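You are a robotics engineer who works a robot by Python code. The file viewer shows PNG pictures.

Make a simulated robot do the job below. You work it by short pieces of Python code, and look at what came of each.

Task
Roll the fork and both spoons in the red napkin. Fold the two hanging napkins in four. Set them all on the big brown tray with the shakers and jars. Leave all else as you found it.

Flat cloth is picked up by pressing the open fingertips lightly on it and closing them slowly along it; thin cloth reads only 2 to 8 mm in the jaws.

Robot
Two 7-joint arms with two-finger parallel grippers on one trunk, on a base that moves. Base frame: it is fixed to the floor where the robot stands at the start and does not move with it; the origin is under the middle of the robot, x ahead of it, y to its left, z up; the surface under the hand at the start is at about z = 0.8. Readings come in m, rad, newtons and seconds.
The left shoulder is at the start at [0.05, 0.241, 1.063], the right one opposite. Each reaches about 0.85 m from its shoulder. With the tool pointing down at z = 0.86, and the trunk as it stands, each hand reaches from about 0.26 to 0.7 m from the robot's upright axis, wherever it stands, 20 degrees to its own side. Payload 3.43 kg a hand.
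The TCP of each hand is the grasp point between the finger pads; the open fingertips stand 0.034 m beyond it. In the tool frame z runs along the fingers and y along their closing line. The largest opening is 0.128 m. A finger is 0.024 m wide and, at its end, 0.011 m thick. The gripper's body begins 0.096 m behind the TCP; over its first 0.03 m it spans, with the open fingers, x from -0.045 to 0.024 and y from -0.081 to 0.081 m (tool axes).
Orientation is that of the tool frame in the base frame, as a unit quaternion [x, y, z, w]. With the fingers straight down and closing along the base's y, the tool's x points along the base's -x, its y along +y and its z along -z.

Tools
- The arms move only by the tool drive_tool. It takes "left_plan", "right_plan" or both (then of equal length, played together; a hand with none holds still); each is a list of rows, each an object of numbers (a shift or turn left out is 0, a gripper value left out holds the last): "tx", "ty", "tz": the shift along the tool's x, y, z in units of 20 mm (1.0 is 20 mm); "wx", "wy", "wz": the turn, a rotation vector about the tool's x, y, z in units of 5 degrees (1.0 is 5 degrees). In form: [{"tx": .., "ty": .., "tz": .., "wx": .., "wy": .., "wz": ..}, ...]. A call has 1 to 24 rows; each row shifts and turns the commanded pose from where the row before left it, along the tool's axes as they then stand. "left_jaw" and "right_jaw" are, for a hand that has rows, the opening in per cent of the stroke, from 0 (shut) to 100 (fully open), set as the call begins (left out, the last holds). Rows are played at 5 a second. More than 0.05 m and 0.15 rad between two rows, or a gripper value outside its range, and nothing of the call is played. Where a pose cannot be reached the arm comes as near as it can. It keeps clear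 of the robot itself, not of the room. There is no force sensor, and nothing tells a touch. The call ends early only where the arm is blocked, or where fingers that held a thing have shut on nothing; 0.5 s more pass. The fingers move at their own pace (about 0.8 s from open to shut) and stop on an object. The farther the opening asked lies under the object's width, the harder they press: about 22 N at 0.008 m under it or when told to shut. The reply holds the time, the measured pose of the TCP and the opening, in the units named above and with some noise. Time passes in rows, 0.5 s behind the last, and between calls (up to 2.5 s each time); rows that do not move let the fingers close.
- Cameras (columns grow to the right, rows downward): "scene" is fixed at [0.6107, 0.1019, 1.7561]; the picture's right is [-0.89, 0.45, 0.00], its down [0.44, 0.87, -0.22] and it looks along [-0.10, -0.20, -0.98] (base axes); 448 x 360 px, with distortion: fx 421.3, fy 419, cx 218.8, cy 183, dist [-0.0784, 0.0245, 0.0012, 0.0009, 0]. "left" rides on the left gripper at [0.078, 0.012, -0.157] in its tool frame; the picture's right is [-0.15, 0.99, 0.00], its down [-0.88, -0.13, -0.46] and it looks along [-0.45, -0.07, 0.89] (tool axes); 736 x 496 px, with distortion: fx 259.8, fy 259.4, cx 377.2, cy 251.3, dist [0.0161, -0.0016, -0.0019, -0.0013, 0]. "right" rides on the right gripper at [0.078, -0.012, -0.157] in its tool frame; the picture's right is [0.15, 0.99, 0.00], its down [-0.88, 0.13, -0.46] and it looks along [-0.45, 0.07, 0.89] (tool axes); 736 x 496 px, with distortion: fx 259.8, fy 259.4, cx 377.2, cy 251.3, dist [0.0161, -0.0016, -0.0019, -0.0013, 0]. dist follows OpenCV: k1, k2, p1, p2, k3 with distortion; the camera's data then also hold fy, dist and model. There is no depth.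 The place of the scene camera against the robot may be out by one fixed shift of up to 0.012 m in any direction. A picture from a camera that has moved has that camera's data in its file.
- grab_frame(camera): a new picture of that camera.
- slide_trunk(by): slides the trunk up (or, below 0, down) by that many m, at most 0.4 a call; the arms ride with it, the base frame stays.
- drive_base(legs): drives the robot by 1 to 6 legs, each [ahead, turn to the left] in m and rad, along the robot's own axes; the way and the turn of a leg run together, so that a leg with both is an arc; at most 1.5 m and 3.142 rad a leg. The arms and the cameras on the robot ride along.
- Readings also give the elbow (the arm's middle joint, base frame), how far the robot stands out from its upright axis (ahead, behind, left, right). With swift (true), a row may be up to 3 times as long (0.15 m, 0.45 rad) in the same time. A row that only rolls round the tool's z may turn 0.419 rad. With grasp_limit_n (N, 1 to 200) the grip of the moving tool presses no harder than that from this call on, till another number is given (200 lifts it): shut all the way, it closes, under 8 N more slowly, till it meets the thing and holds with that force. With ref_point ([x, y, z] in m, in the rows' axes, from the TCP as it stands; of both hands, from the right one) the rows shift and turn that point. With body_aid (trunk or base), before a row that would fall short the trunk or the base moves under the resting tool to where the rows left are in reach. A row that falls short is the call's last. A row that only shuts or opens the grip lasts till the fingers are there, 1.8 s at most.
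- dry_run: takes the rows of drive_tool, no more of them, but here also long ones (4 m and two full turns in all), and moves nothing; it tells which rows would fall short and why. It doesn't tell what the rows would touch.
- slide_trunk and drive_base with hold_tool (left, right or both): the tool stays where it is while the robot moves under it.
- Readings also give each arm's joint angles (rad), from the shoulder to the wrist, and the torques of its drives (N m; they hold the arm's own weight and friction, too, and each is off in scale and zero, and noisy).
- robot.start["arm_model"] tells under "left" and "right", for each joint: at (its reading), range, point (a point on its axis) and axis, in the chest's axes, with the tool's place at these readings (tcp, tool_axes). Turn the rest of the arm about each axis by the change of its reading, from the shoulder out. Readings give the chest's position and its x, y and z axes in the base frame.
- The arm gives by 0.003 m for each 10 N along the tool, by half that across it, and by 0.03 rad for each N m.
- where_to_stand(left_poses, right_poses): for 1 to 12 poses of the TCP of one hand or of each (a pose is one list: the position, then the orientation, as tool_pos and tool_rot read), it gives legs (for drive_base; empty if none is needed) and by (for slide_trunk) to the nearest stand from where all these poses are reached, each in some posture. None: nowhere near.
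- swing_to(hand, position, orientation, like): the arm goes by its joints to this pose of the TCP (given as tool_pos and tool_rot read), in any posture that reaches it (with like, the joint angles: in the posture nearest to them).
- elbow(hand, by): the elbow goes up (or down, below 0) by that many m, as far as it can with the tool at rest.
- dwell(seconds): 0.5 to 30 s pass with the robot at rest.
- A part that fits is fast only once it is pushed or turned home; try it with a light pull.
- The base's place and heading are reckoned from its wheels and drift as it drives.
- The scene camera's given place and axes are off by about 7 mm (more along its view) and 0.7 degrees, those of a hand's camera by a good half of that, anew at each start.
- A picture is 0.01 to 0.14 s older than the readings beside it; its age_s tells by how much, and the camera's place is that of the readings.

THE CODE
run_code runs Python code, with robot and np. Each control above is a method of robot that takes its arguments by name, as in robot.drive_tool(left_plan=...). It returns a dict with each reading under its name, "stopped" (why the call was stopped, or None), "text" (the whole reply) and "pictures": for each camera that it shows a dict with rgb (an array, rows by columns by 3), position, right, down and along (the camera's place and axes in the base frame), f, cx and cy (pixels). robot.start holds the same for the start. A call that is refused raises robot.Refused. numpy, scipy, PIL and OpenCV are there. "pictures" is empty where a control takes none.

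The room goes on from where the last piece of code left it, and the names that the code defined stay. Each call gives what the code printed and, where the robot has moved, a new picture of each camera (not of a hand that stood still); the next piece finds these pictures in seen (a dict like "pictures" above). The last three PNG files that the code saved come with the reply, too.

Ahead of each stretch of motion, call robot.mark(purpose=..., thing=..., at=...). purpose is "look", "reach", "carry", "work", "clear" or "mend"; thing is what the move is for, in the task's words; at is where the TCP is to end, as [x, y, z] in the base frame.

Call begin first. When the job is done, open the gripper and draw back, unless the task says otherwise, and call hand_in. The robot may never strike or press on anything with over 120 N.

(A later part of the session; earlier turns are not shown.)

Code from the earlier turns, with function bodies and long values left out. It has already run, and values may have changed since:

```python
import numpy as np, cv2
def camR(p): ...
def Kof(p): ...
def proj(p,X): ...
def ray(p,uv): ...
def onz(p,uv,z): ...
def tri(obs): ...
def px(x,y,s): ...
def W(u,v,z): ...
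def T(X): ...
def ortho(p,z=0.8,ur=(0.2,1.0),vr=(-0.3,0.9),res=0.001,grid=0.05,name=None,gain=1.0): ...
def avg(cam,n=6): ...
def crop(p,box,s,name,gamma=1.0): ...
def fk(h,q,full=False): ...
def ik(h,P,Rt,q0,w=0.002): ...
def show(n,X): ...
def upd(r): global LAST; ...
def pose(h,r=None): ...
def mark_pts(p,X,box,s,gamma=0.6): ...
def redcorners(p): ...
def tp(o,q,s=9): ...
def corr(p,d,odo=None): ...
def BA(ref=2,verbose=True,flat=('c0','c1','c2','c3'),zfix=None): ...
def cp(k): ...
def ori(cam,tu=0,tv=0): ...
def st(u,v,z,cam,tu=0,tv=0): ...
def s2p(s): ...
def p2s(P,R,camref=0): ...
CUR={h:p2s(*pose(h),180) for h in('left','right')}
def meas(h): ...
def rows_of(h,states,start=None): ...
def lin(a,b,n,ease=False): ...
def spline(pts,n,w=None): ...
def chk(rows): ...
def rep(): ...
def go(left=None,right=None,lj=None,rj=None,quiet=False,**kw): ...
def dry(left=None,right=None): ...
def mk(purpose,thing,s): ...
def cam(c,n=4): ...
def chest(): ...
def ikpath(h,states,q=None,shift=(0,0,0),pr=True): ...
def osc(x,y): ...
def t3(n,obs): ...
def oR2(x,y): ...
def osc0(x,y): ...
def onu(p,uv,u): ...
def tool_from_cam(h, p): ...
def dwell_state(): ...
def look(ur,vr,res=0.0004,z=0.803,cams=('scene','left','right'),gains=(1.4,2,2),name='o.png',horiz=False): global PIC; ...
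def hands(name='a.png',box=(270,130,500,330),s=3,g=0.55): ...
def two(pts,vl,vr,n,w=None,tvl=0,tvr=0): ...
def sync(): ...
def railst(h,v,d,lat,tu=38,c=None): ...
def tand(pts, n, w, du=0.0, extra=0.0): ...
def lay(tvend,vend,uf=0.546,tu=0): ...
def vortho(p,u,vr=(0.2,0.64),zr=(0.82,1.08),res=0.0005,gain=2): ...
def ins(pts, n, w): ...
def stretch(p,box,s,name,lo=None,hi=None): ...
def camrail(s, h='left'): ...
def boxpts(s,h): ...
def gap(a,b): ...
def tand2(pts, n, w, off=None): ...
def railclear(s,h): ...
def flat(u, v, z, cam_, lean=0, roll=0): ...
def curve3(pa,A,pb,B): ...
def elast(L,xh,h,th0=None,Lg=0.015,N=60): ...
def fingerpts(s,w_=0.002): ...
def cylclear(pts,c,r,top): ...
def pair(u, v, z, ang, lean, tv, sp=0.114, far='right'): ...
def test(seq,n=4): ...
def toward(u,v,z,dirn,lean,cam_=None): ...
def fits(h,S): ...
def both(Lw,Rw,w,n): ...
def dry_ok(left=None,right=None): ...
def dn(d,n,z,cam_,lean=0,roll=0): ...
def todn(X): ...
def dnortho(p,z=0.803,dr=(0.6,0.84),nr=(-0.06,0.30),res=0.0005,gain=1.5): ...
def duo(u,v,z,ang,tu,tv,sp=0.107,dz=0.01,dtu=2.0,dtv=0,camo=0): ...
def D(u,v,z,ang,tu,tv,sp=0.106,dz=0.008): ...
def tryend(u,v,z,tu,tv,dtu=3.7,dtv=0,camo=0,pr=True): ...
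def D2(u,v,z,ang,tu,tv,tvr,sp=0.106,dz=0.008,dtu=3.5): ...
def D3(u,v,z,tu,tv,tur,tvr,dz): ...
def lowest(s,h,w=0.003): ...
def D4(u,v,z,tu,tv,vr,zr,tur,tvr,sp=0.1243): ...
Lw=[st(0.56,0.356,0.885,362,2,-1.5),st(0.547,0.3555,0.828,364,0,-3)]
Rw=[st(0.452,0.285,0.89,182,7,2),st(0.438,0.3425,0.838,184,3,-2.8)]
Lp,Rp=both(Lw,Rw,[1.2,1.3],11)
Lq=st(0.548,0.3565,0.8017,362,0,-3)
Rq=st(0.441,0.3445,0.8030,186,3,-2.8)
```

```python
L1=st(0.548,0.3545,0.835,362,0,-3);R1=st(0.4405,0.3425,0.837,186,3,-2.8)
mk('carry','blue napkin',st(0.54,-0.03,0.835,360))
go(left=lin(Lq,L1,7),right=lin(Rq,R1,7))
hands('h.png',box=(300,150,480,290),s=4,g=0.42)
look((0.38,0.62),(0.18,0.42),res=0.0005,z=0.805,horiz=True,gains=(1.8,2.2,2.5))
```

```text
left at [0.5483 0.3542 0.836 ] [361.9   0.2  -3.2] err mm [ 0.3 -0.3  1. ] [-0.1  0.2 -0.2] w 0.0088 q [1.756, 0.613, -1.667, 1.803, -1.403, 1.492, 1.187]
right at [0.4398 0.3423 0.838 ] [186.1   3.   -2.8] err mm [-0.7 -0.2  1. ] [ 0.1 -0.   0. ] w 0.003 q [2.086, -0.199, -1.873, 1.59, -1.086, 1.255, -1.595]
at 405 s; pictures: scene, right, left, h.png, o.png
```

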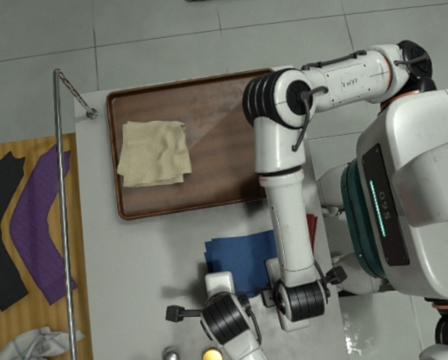

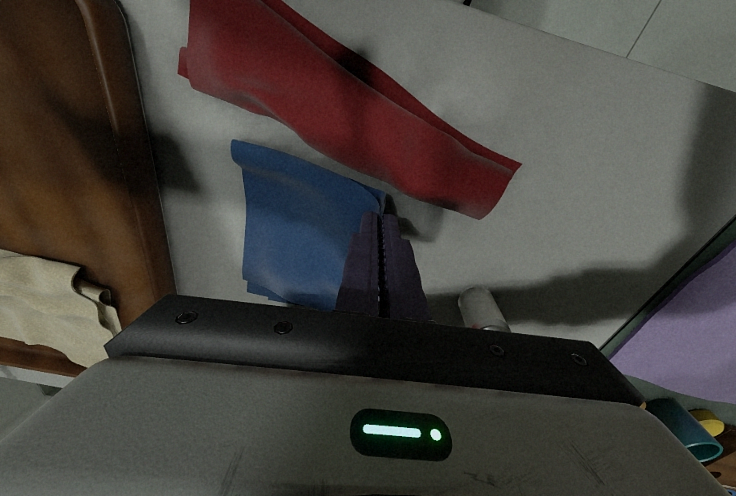

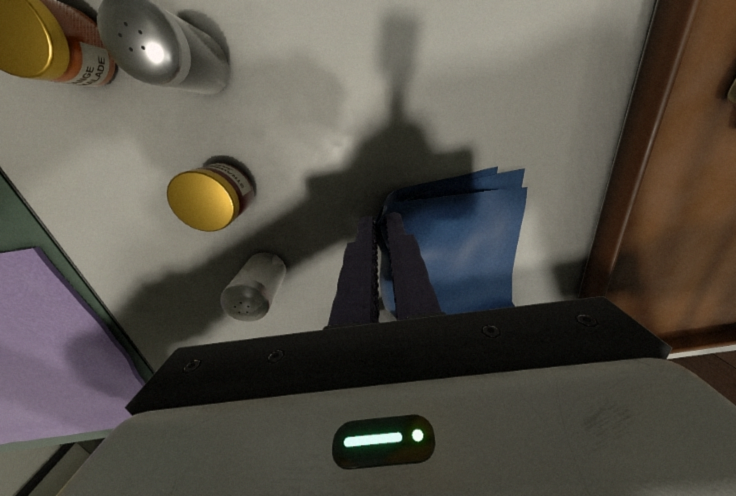

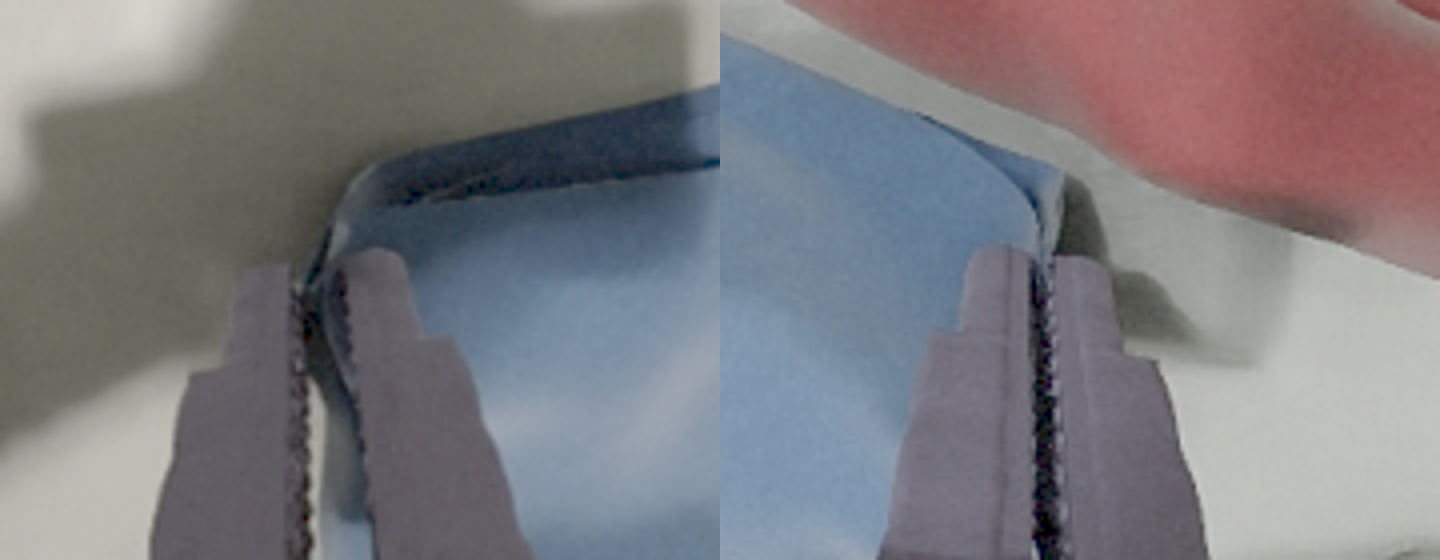

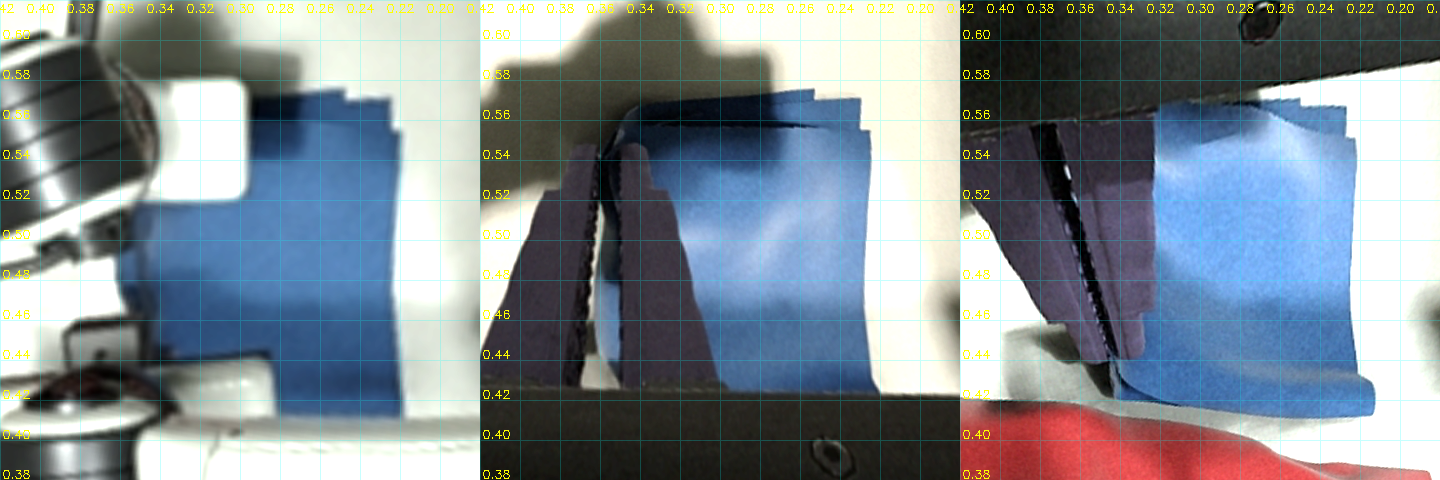

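```python
print(np.linalg.norm(L1[:3]-R1[:3]))
def D5(u,v,z,ang,tu,tv,tur,tvr,dz=0.002,sp=0.108,co=0):
    a=np.radians(ang);h=np.sqrt(sp**2-dz**2)
    return st(u,v,z,360+ang*0.4+co,tu,tv),st(u-h*np.cos(a),v-h*np.sin(a),z+dz,180+ang+co,tur,tvr)
A=[D5(0.547,0.335,0.885,6,0,-3,3.5,-2),D5(0.545,0.29,0.94,4,0.5,-4,4,-2),D5(0.543,0.235,0.958,2,1,-6,4.5,-3)]
Lp,Rp=both([w[0] for w in A],[w[1] for w in A],[1,1.2,1],14)
g=min(gap(a,b) for a,b in zip(Lp,Rp));print(g)
if g>0.012 and dry_ok(Lp,Rp):
    go(left=Lp,right=Rp)
    hands('h.png',box=(260,100,520,320),s=3,g=0.45)
    crop(cam('scene',6),(170,170,320,300),7,'c.png',0.8)
```

```text
0.10818618211213486
0.017769733729641846
every row is in reach
left at [0.5431 0.234  0.9588] [360.7   1.1  -5.6] err mm [ 0.1 -1.   0.8] [-0.1  0.1  0.4] w 0.0088 q [1.946, 0.269, -1.529, 1.529, -1.199, 1.621, 1.281]
right at [0.4353 0.231  0.9617] [182.2   4.7  -3.1] err mm [ 0.2 -0.2  1.7] [ 0.2  0.2 -0.1] w 0.003 q [2.309, 0.202, -1.728, 1.857, -0.948, 1.456, -1.607]
at 410 s; pictures: scene, right, left, h.png, c.png
```

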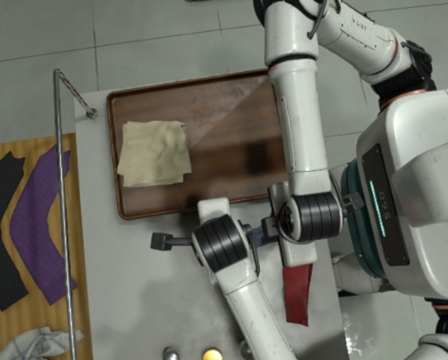

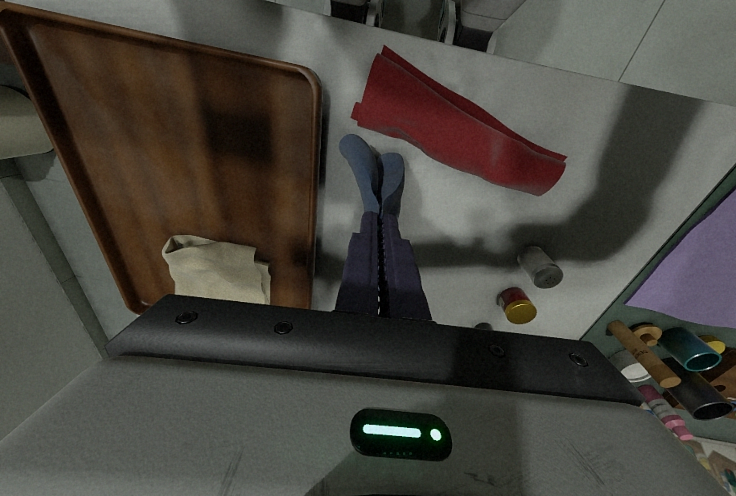

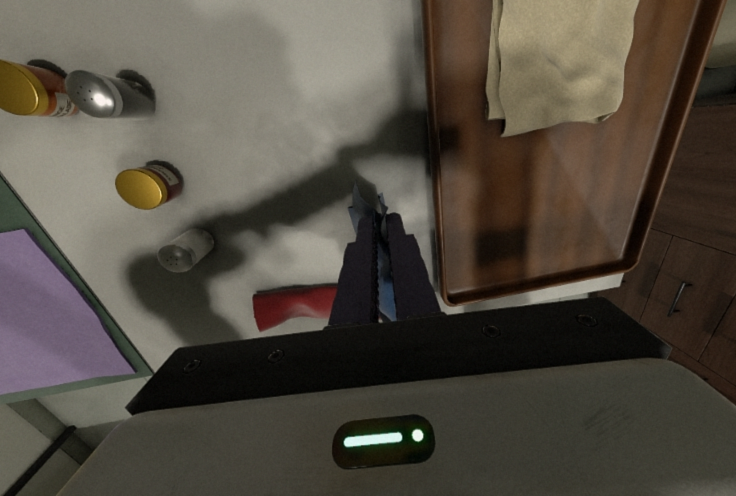

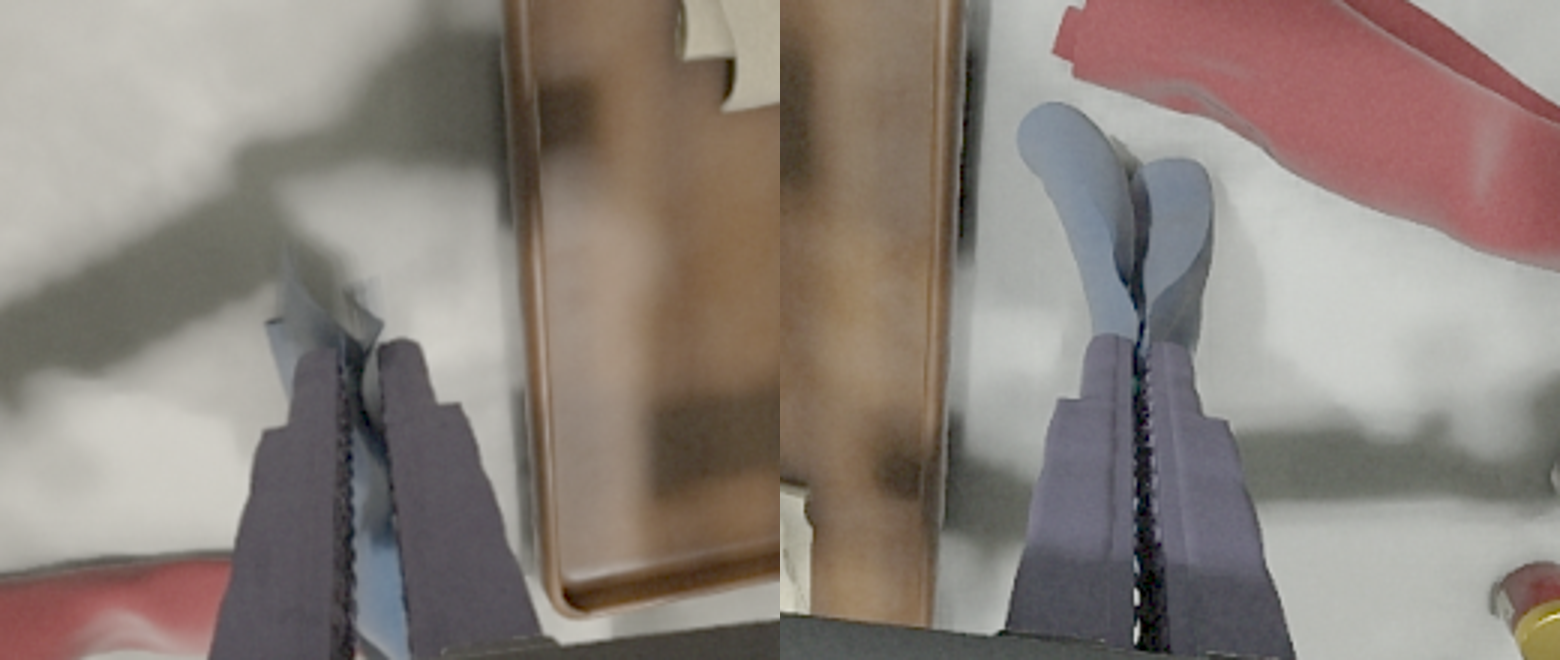

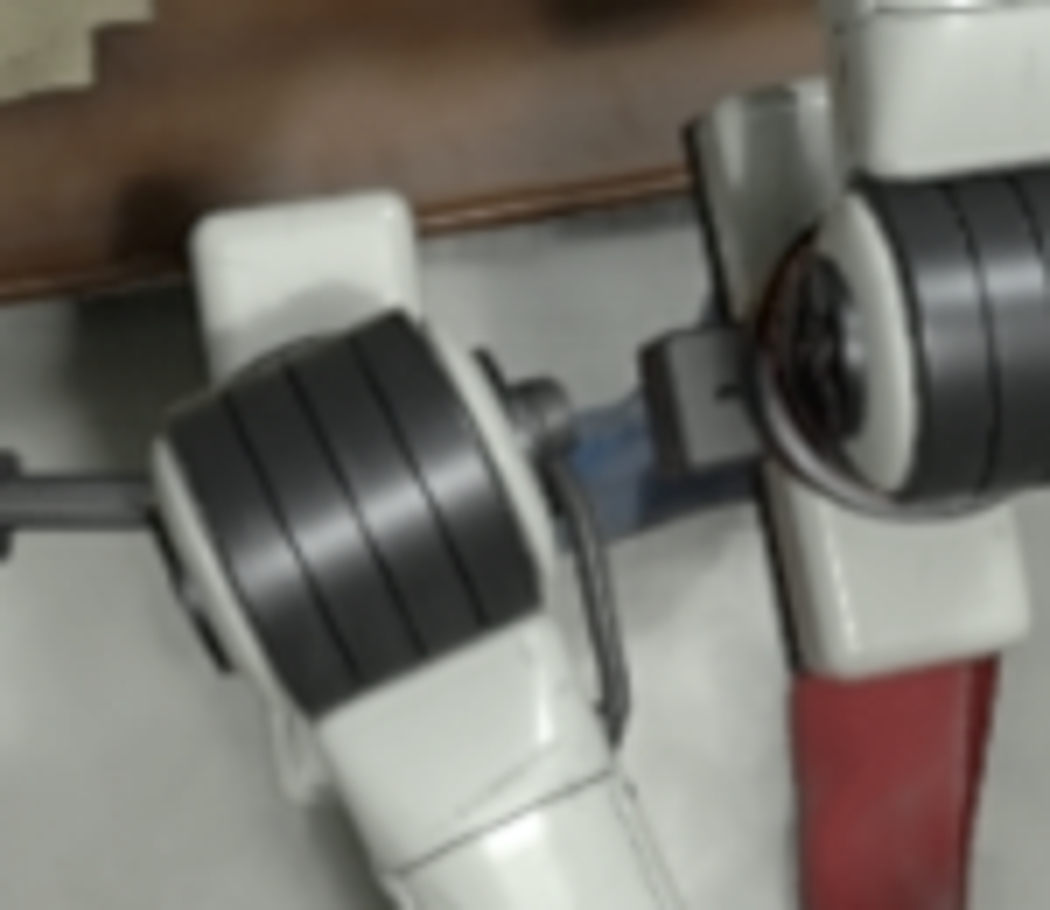

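```python
B=[D5(0.546,0.185,0.954,0.5,1.5,-9,5,-4,-0.004),D5(0.548,0.128,0.950,0,2,-14,5.5,-4,-0.005),D5(0.548,0.106,0.935,0,2,-16.5,5.5,-3,-0.005),D5(0.548,0.088,0.910,0,2.5,-19,6,-2,-0.004),D5(0.548,0.048,0.866,0,3,-25,7,1,-0.004),D5(0.548,0.014,0.840,0,3,-30,7,4,-0.005)]
Lp,Rp=both([w[0] for w in B],[w[1] for w in B],[1.2,1.4,0.7,0.9,1.6,1.3],22)
Fin=D5(0.548,-0.03,0.836,0,4,-39,8,8,-0.006)
g=min(gap(a,b) for a,b in zip(Lp,Rp));print(g,gap(*Fin))
ok=dry_ok(Lp+[Fin[0]],Rp+[Fin[1]])
```

```text
0.023155126505799845 0.028513294056803112
every row is in reach
at 410 s; pictures: scene
```

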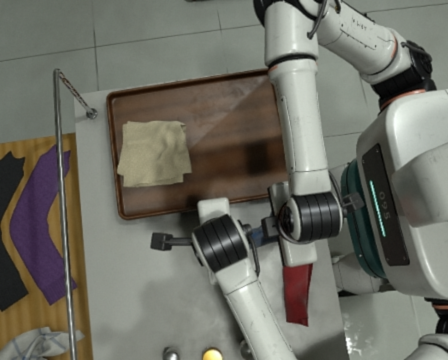

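```python
for tv_ in(-30,-33,-36):
    F_=D5(0.548,-0.03,0.836,0,4,tv_,8,8,-0.006);M_=D5(0.548,0.1,0.93,0,2,-15,5.5,-3,-0.005)
    a,b=both([M_[0],F_[0]],[M_[1],F_[1]],[1,1],12);print(tv_,robot.dry_run(left_plan=rows_of('left',a),right_plan=rows_of('right',b))['text'][:100])
go(left=Lp,right=Rp)
hands('h.png',box=(160,100,560,340),s=2,g=0.5)
look((0.38,0.62),(-0.08,0.18),res=0.0005,z=0.808,horiz=True,gains=(1.8,2.4,2.8))
```

```text
-30 every row is in reach
-33 every row is in reach
-36 every row is in reach
left at [0.5478 0.0133 0.8408] [360.    2.8 -30.1] err mm [-0.2 -0.7  0.8] [ 0.  -0.2 -0.1] w 0.0083 q [1.618, -0.051, -1.593, 1.36, -1.457, 1.031, 1.351]
right at [0.4397 0.014  0.8358] [180.    7.1   4.1] err mm [-0.4 -0.   0.8] [-0.   0.1  0.1] w 0.003 q [2.189, 1.122, -2.065, 2.447, -1.45, 1.319, -1.855]
at 415 s; pictures: scene, right, left, h.png, o.png
```

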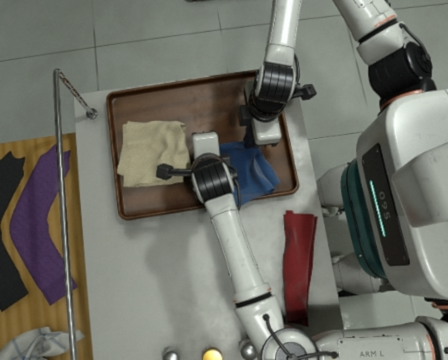

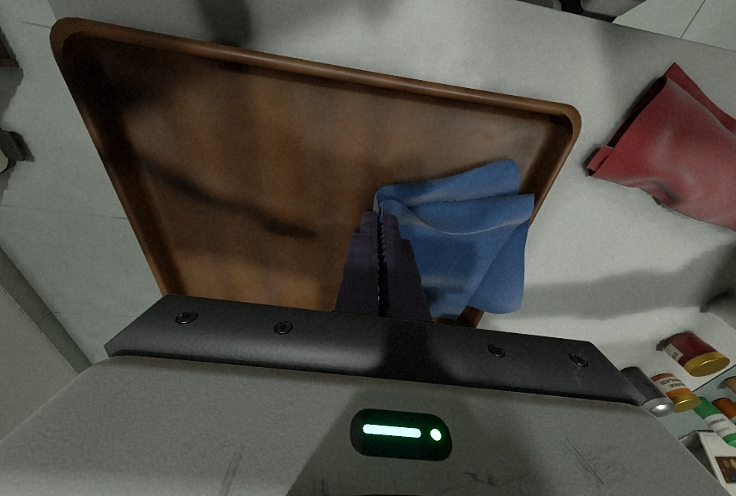

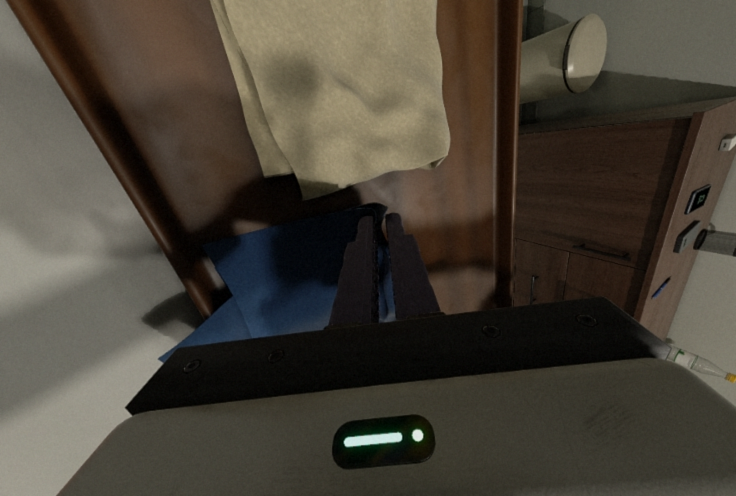

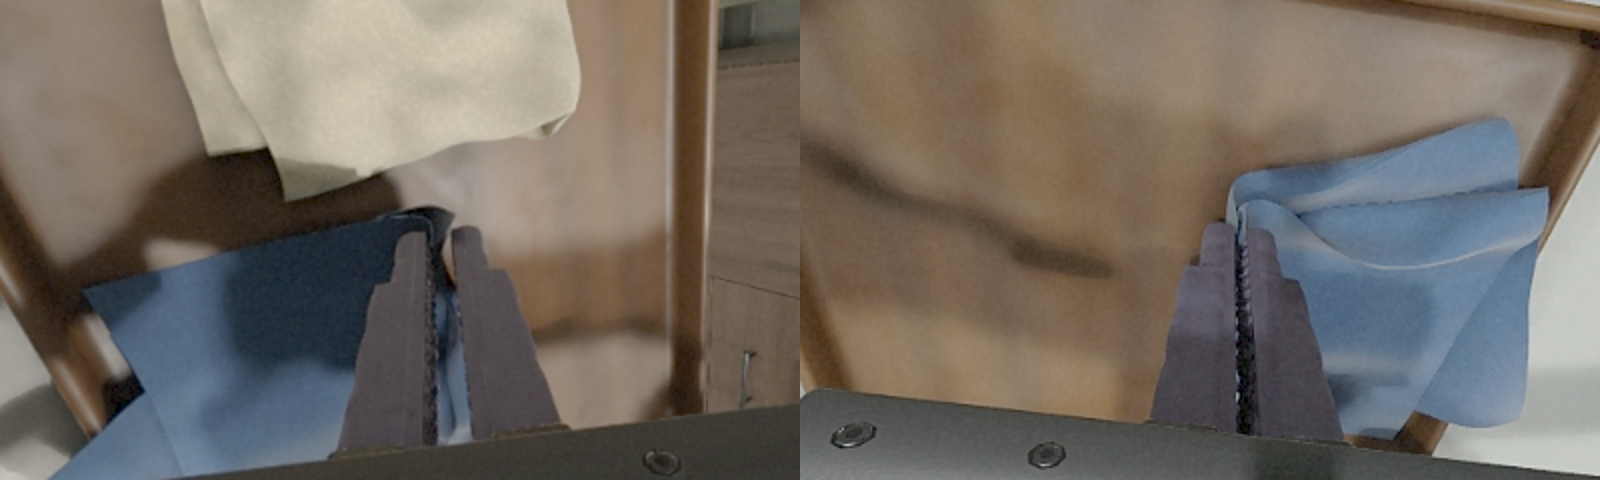

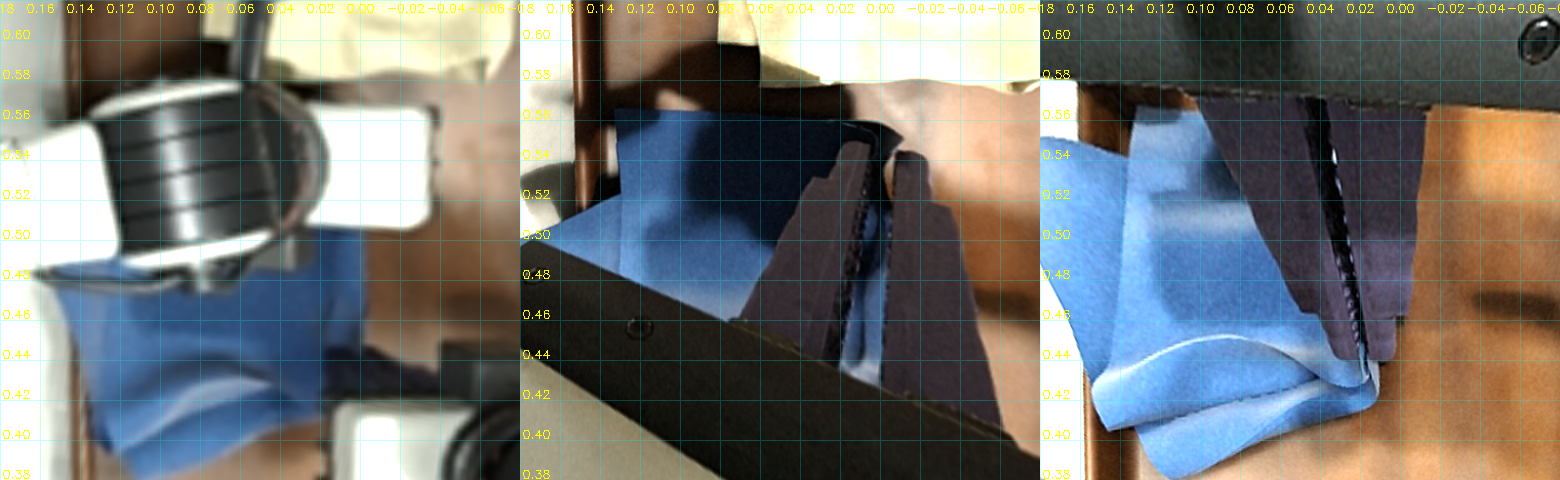

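```python
A=[D5(0.549,0.03,0.885,0,3,-25,6.5,1,-0.012),D5(0.549,0.06,0.94,0,2,-17,5.5,-2,-0.018),D5(0.549,0.085,0.978,0,2,-12,5.5,-3,-0.02)]
Lp,Rp=both([w[0] for w in A],[w[1] for w in A],[1,1.2,1],13)
g=min(gap(a,b) for a,b in zip(Lp,Rp));print(g)
if g>0.012 and dry_ok(Lp,Rp):
    mk('mend','blue napkin',A[-1][0])
    go(left=Lp,right=Rp)
    hands('h.png',box=(260,100,520,320),s=3,g=0.45)
    crop(cam('scene',6),(170,110,320,240),7,'c.png',0.8)
```

```text
0.024798530236488748
every row is in reach
left at [0.5486 0.0846 0.9791] [359.8   2.1 -12. ] err mm [-0.4 -0.4  1.1] [-0.2  0.1  0. ] w 0.0086 q [1.946, -0.127, -1.47, 1.124, -1.223, 1.56, 1.271]
right at [0.4432 0.0845 0.9588] [180.3   5.6  -2.9] err mm [ 0.3 -0.5  0.8] [0.3 0.1 0.1] w 0.003 q [2.374, 0.695, -1.824, 2.166, -1.016, 1.52, -1.747]
at 418 s; pictures: scene, right, left, h.png, c.png
```

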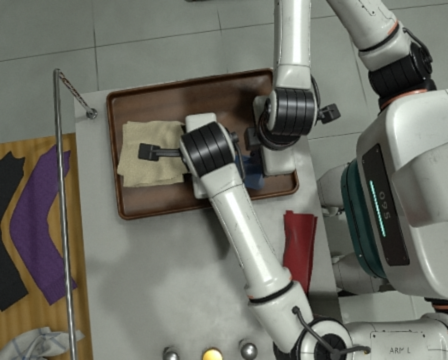

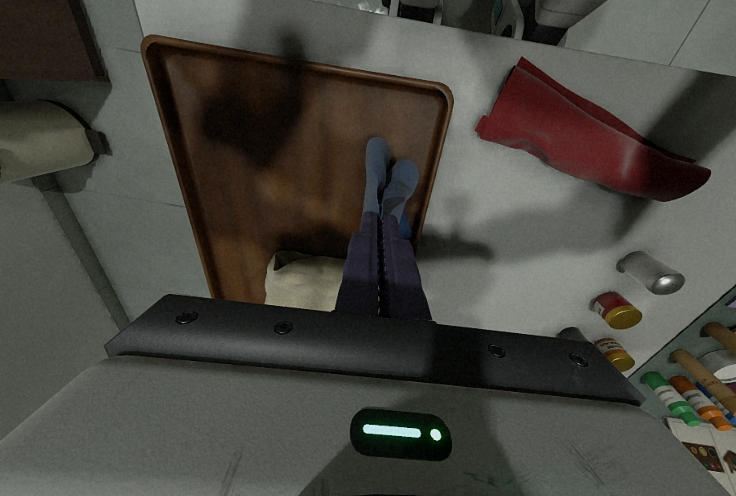

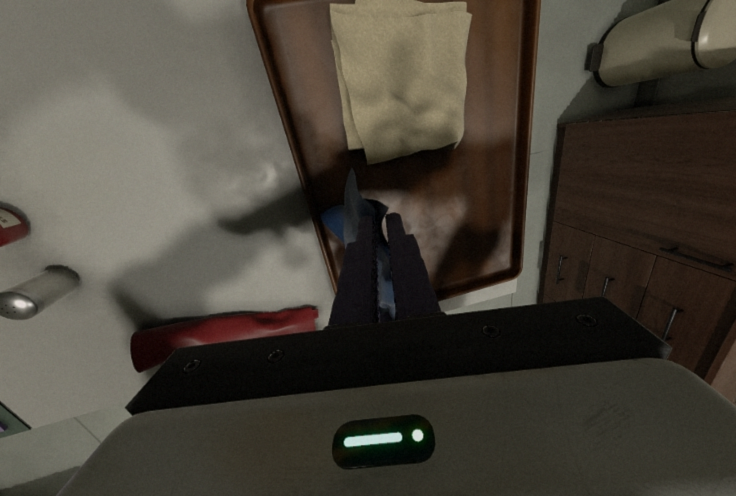

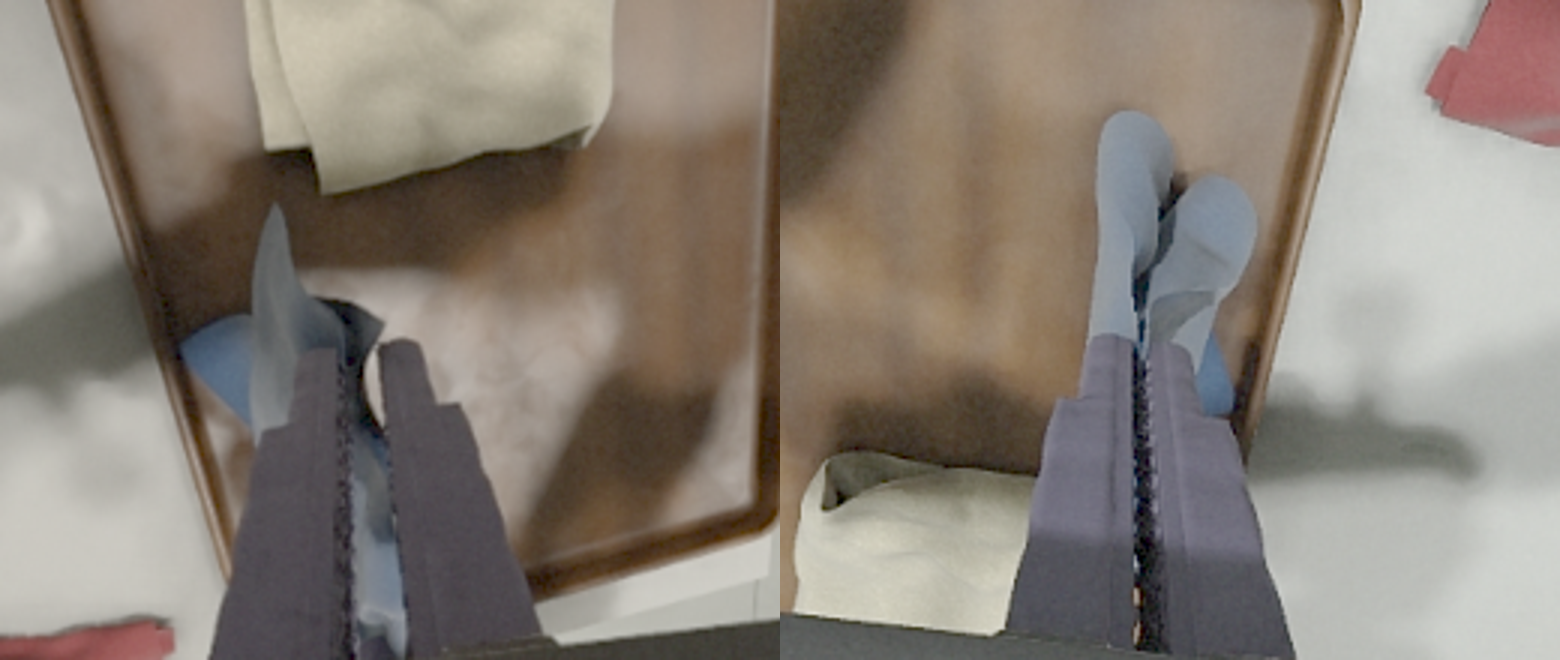

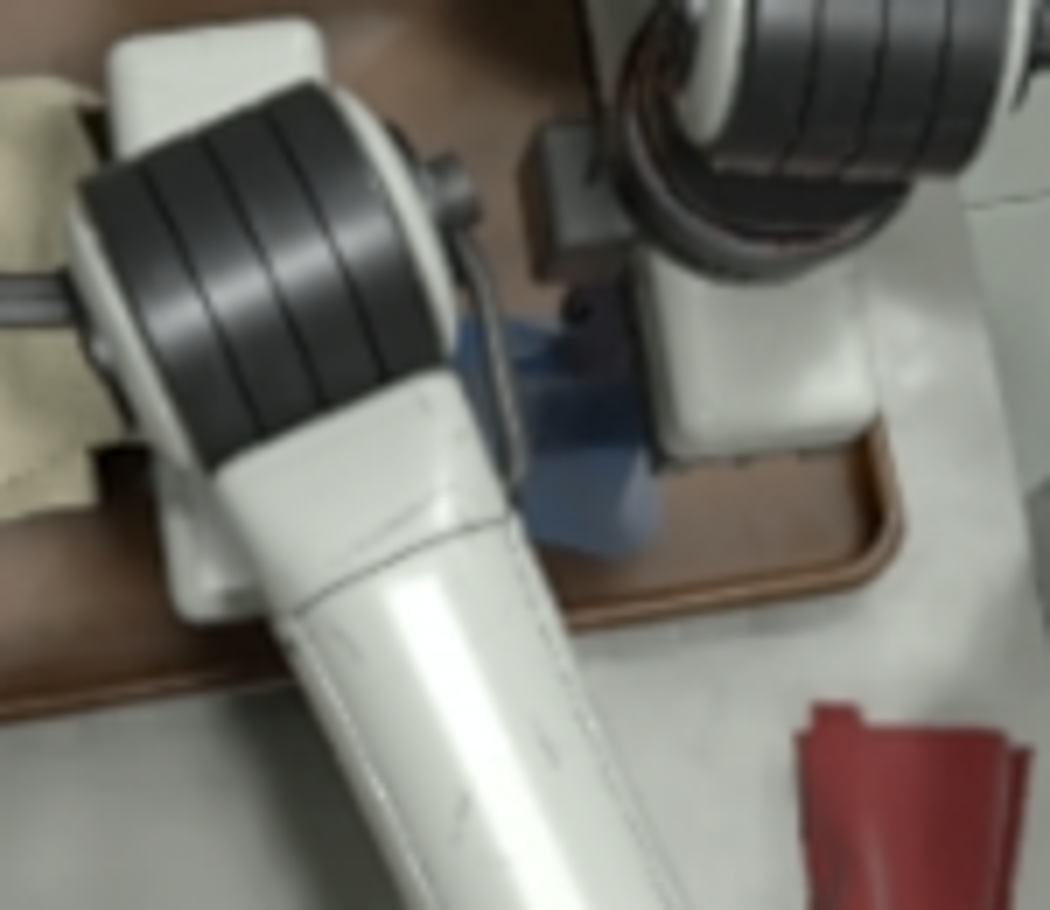

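```python
PL=cam('left',10);PS=cam('scene',8);PR=cam('right',10)
crop(PL,(305,155,425,325),7,'a.png',0.42);crop(PR,(345,125,445,255),8,'b.png',0.42)
for z in(0.806,0.83,0.86,0.89): print(z,T(onz(PL,[(321,214)],z)).round(3),T(onz(PL,[(352,168)],z)).round(3),T(onz(PR,[(410,238)],z)).round(3),T(onz(PR,[(377,137)],z)).round(3),T(onz(PR,[(405,159)],z)).round(3))
```

```text
0.806 [0.524 0.136 0.806] [0.576 0.082 0.806] [0.528 0.137 0.806] [0.402 0.069 0.806] [0.421 0.107 0.806]
0.83 [0.53  0.135 0.83 ] [0.579 0.084 0.83 ] [0.515 0.133 0.83 ] [0.398 0.07  0.83 ] [0.416 0.105 0.83 ]
0.86 [0.538 0.134 0.86 ] [0.582 0.087 0.86 ] [0.5   0.128 0.86 ] [0.394 0.071 0.86 ] [0.41  0.103 0.86 ]
0.89 [0.545 0.132 0.89 ] [0.585 0.09  0.89 ] [0.484 0.123 0.89 ] [0.389 0.072 0.89 ] [0.403 0.101 0.89 ]
at 418 s; pictures: a.png, b.png
```

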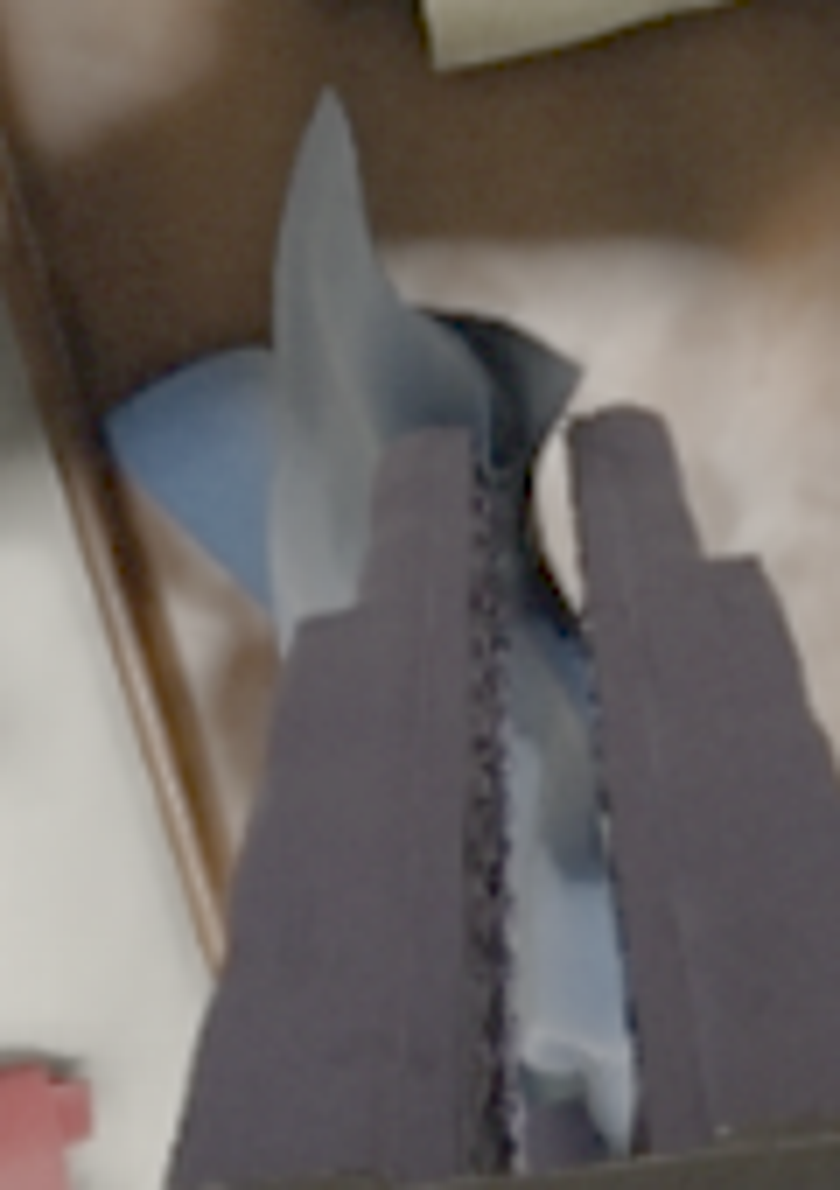

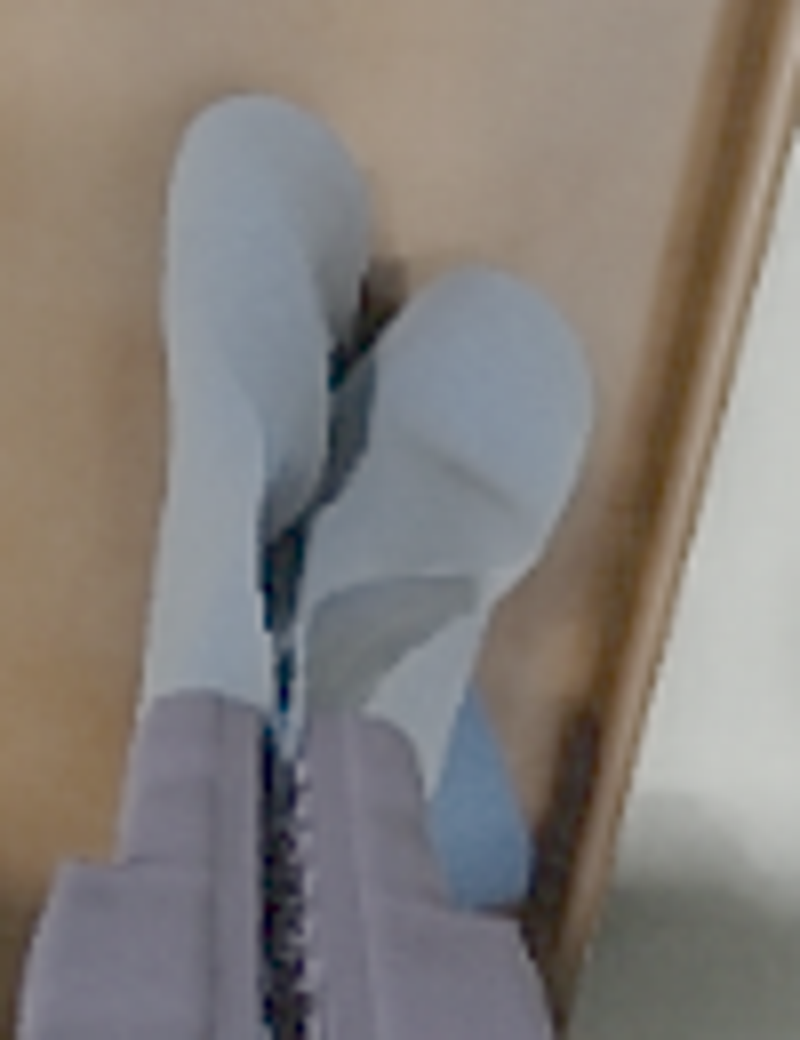

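```python
A=[D5(0.549,0.092,0.999,0,6,-12,10,-3,-0.038)]
Lp,Rp=lin(CUR['left'],A[0][0],5),lin(CUR['right'],A[0][1],5)
g=min(gap(a,b) for a,b in zip(Lp,Rp));print(g,A)
if g>0.012 and dry_ok(Lp,Rp):
    go(left=Lp,right=Rp)
    PL=cam('left',8);PS=cam('scene',8);PR=cam('right',8)
    crop(PL,(305,135,435,305),6,'a.png',0.42);crop(PR,(335,105,455,255),7,'b.png',0.42)
```

```text
0.02371767035653578 [(array([  0.549,   0.092,   0.999, 360.   ,   6.   , -12.   ]), array([  0.44790598,   0.092     ,   0.961     , 180.        ,  10.        ,  -3.        ]))]
every row is in reach
left at [0.5481 0.0907 1.    ] [359.7   6.2 -11.7] err mm [-0.9 -1.3  1. ] [-0.3  0.2  0.3] w 0.0086 q [1.998, -0.098, -1.461, 1.189, -1.246, 1.557, 1.304]
right at [0.4482 0.0916 0.9621] [180.    9.8  -3. ] err mm [ 0.3 -0.4  1.1] [-0.  -0.2 -0. ] w 0.003 q [2.396, 0.672, -1.812, 2.194, -1.059, 1.496, -1.689]
at 420 s; pictures: scene, right, left, a.png, b.png
```

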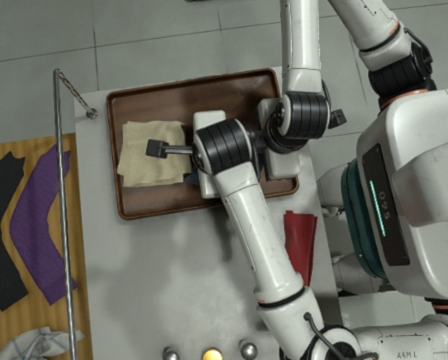

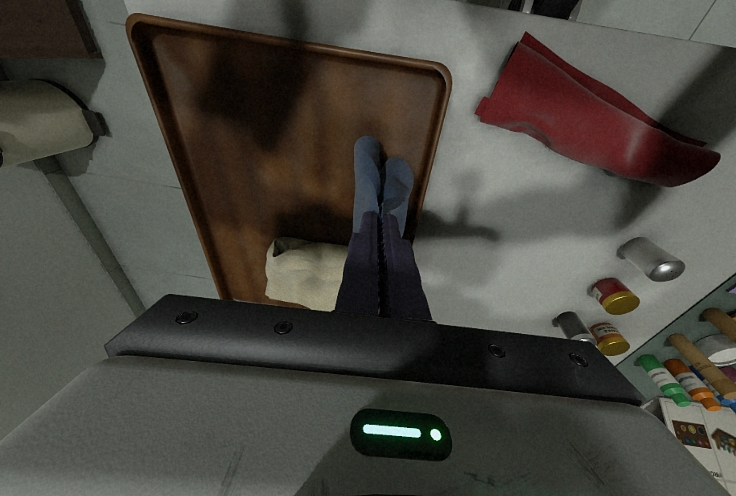

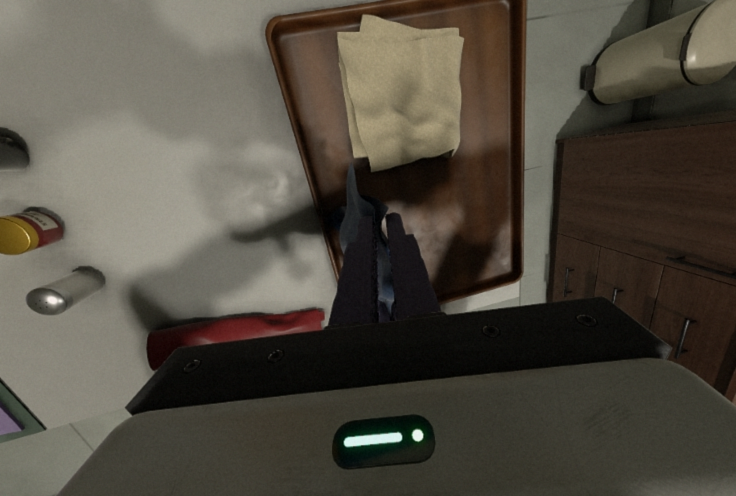

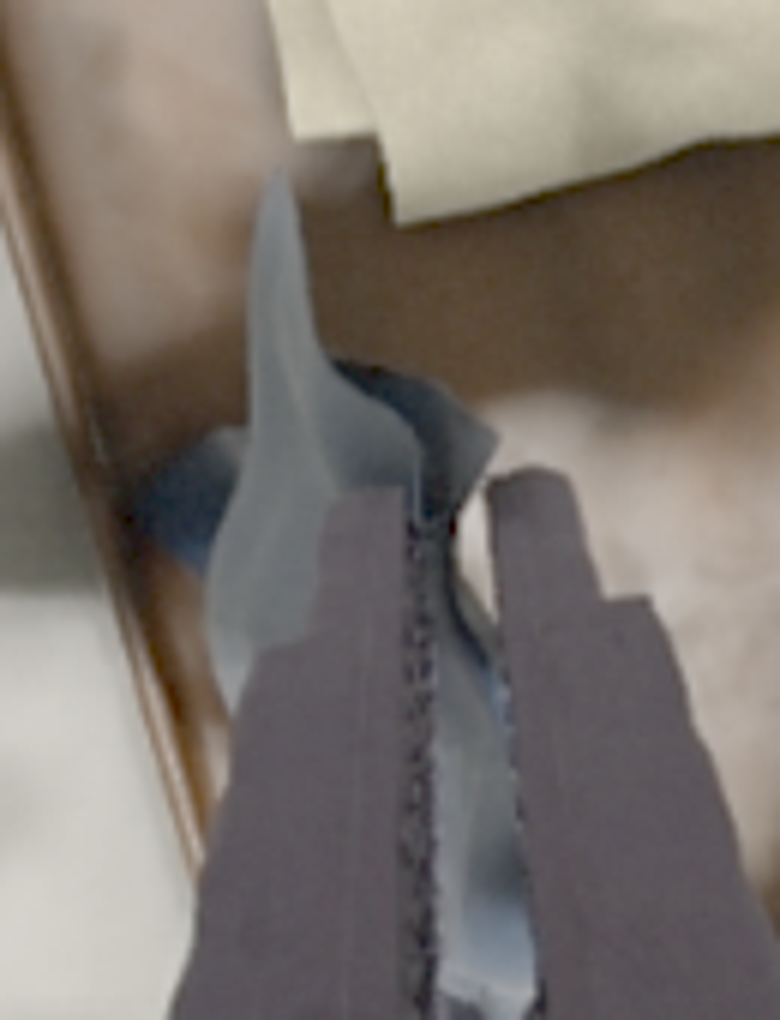

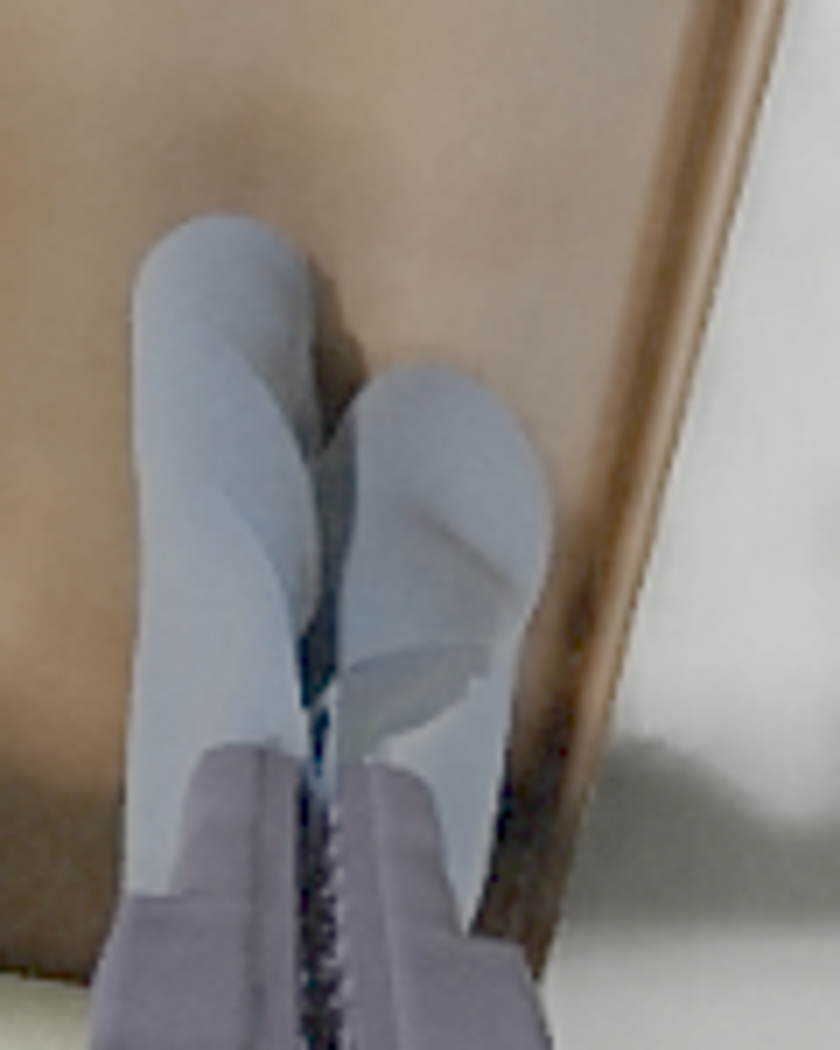

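```python
print(T(onz(PL,[(326,220)],0.81)).round(3))
A=[D5(0.548,0.092,0.985,0,3,-12,9,-3,0.0),D5(0.545,0.092,0.965,0,0,-12,9,-3,0.04)]
Lp,Rp=both([w[0] for w in A],[w[1] for w in A],[1,1],10)
g=min(gap(a,b) for a,b in zip(Lp,Rp));print(g,max(np.linalg.norm(a[:3]-b[:3]) for a,b in zip(Lp,Rp)))
if g>0.012 and dry_ok(Lp,Rp):
    mk('mend','blue napkin',A[-1][0])
    go(left=Lp,right=Rp)
    PL=cam('left',8);PS=cam('scene',8);PR=cam('right',8)
    crop(PL,(305,155,435,325),6,'a.png',0.42);crop(PR,(335,105,455,255),7,'b.png',0.42)
```

```text
[0.524 0.14  0.81 ]
0.02797566232776273 0.1082403919292283
every row is in reach
left at [0.5444 0.0913 0.9662] [360.    0.1 -11.9] err mm [-0.6 -0.7  1.2] [-0.   0.1  0.1] w 0.0086 q [1.916, -0.105, -1.478, 1.154, -1.215, 1.555, 1.281]
right at [0.4451 0.092  1.0057] [180.1   8.8  -2.8] err mm [ 0.4 -0.   0.7] [ 0.1 -0.2  0.2] w 0.003 q [2.452, 0.665, -1.761, 2.094, -0.956, 1.59, -1.752]
at 423 s; pictures: scene, right, left, a.png, b.png
```

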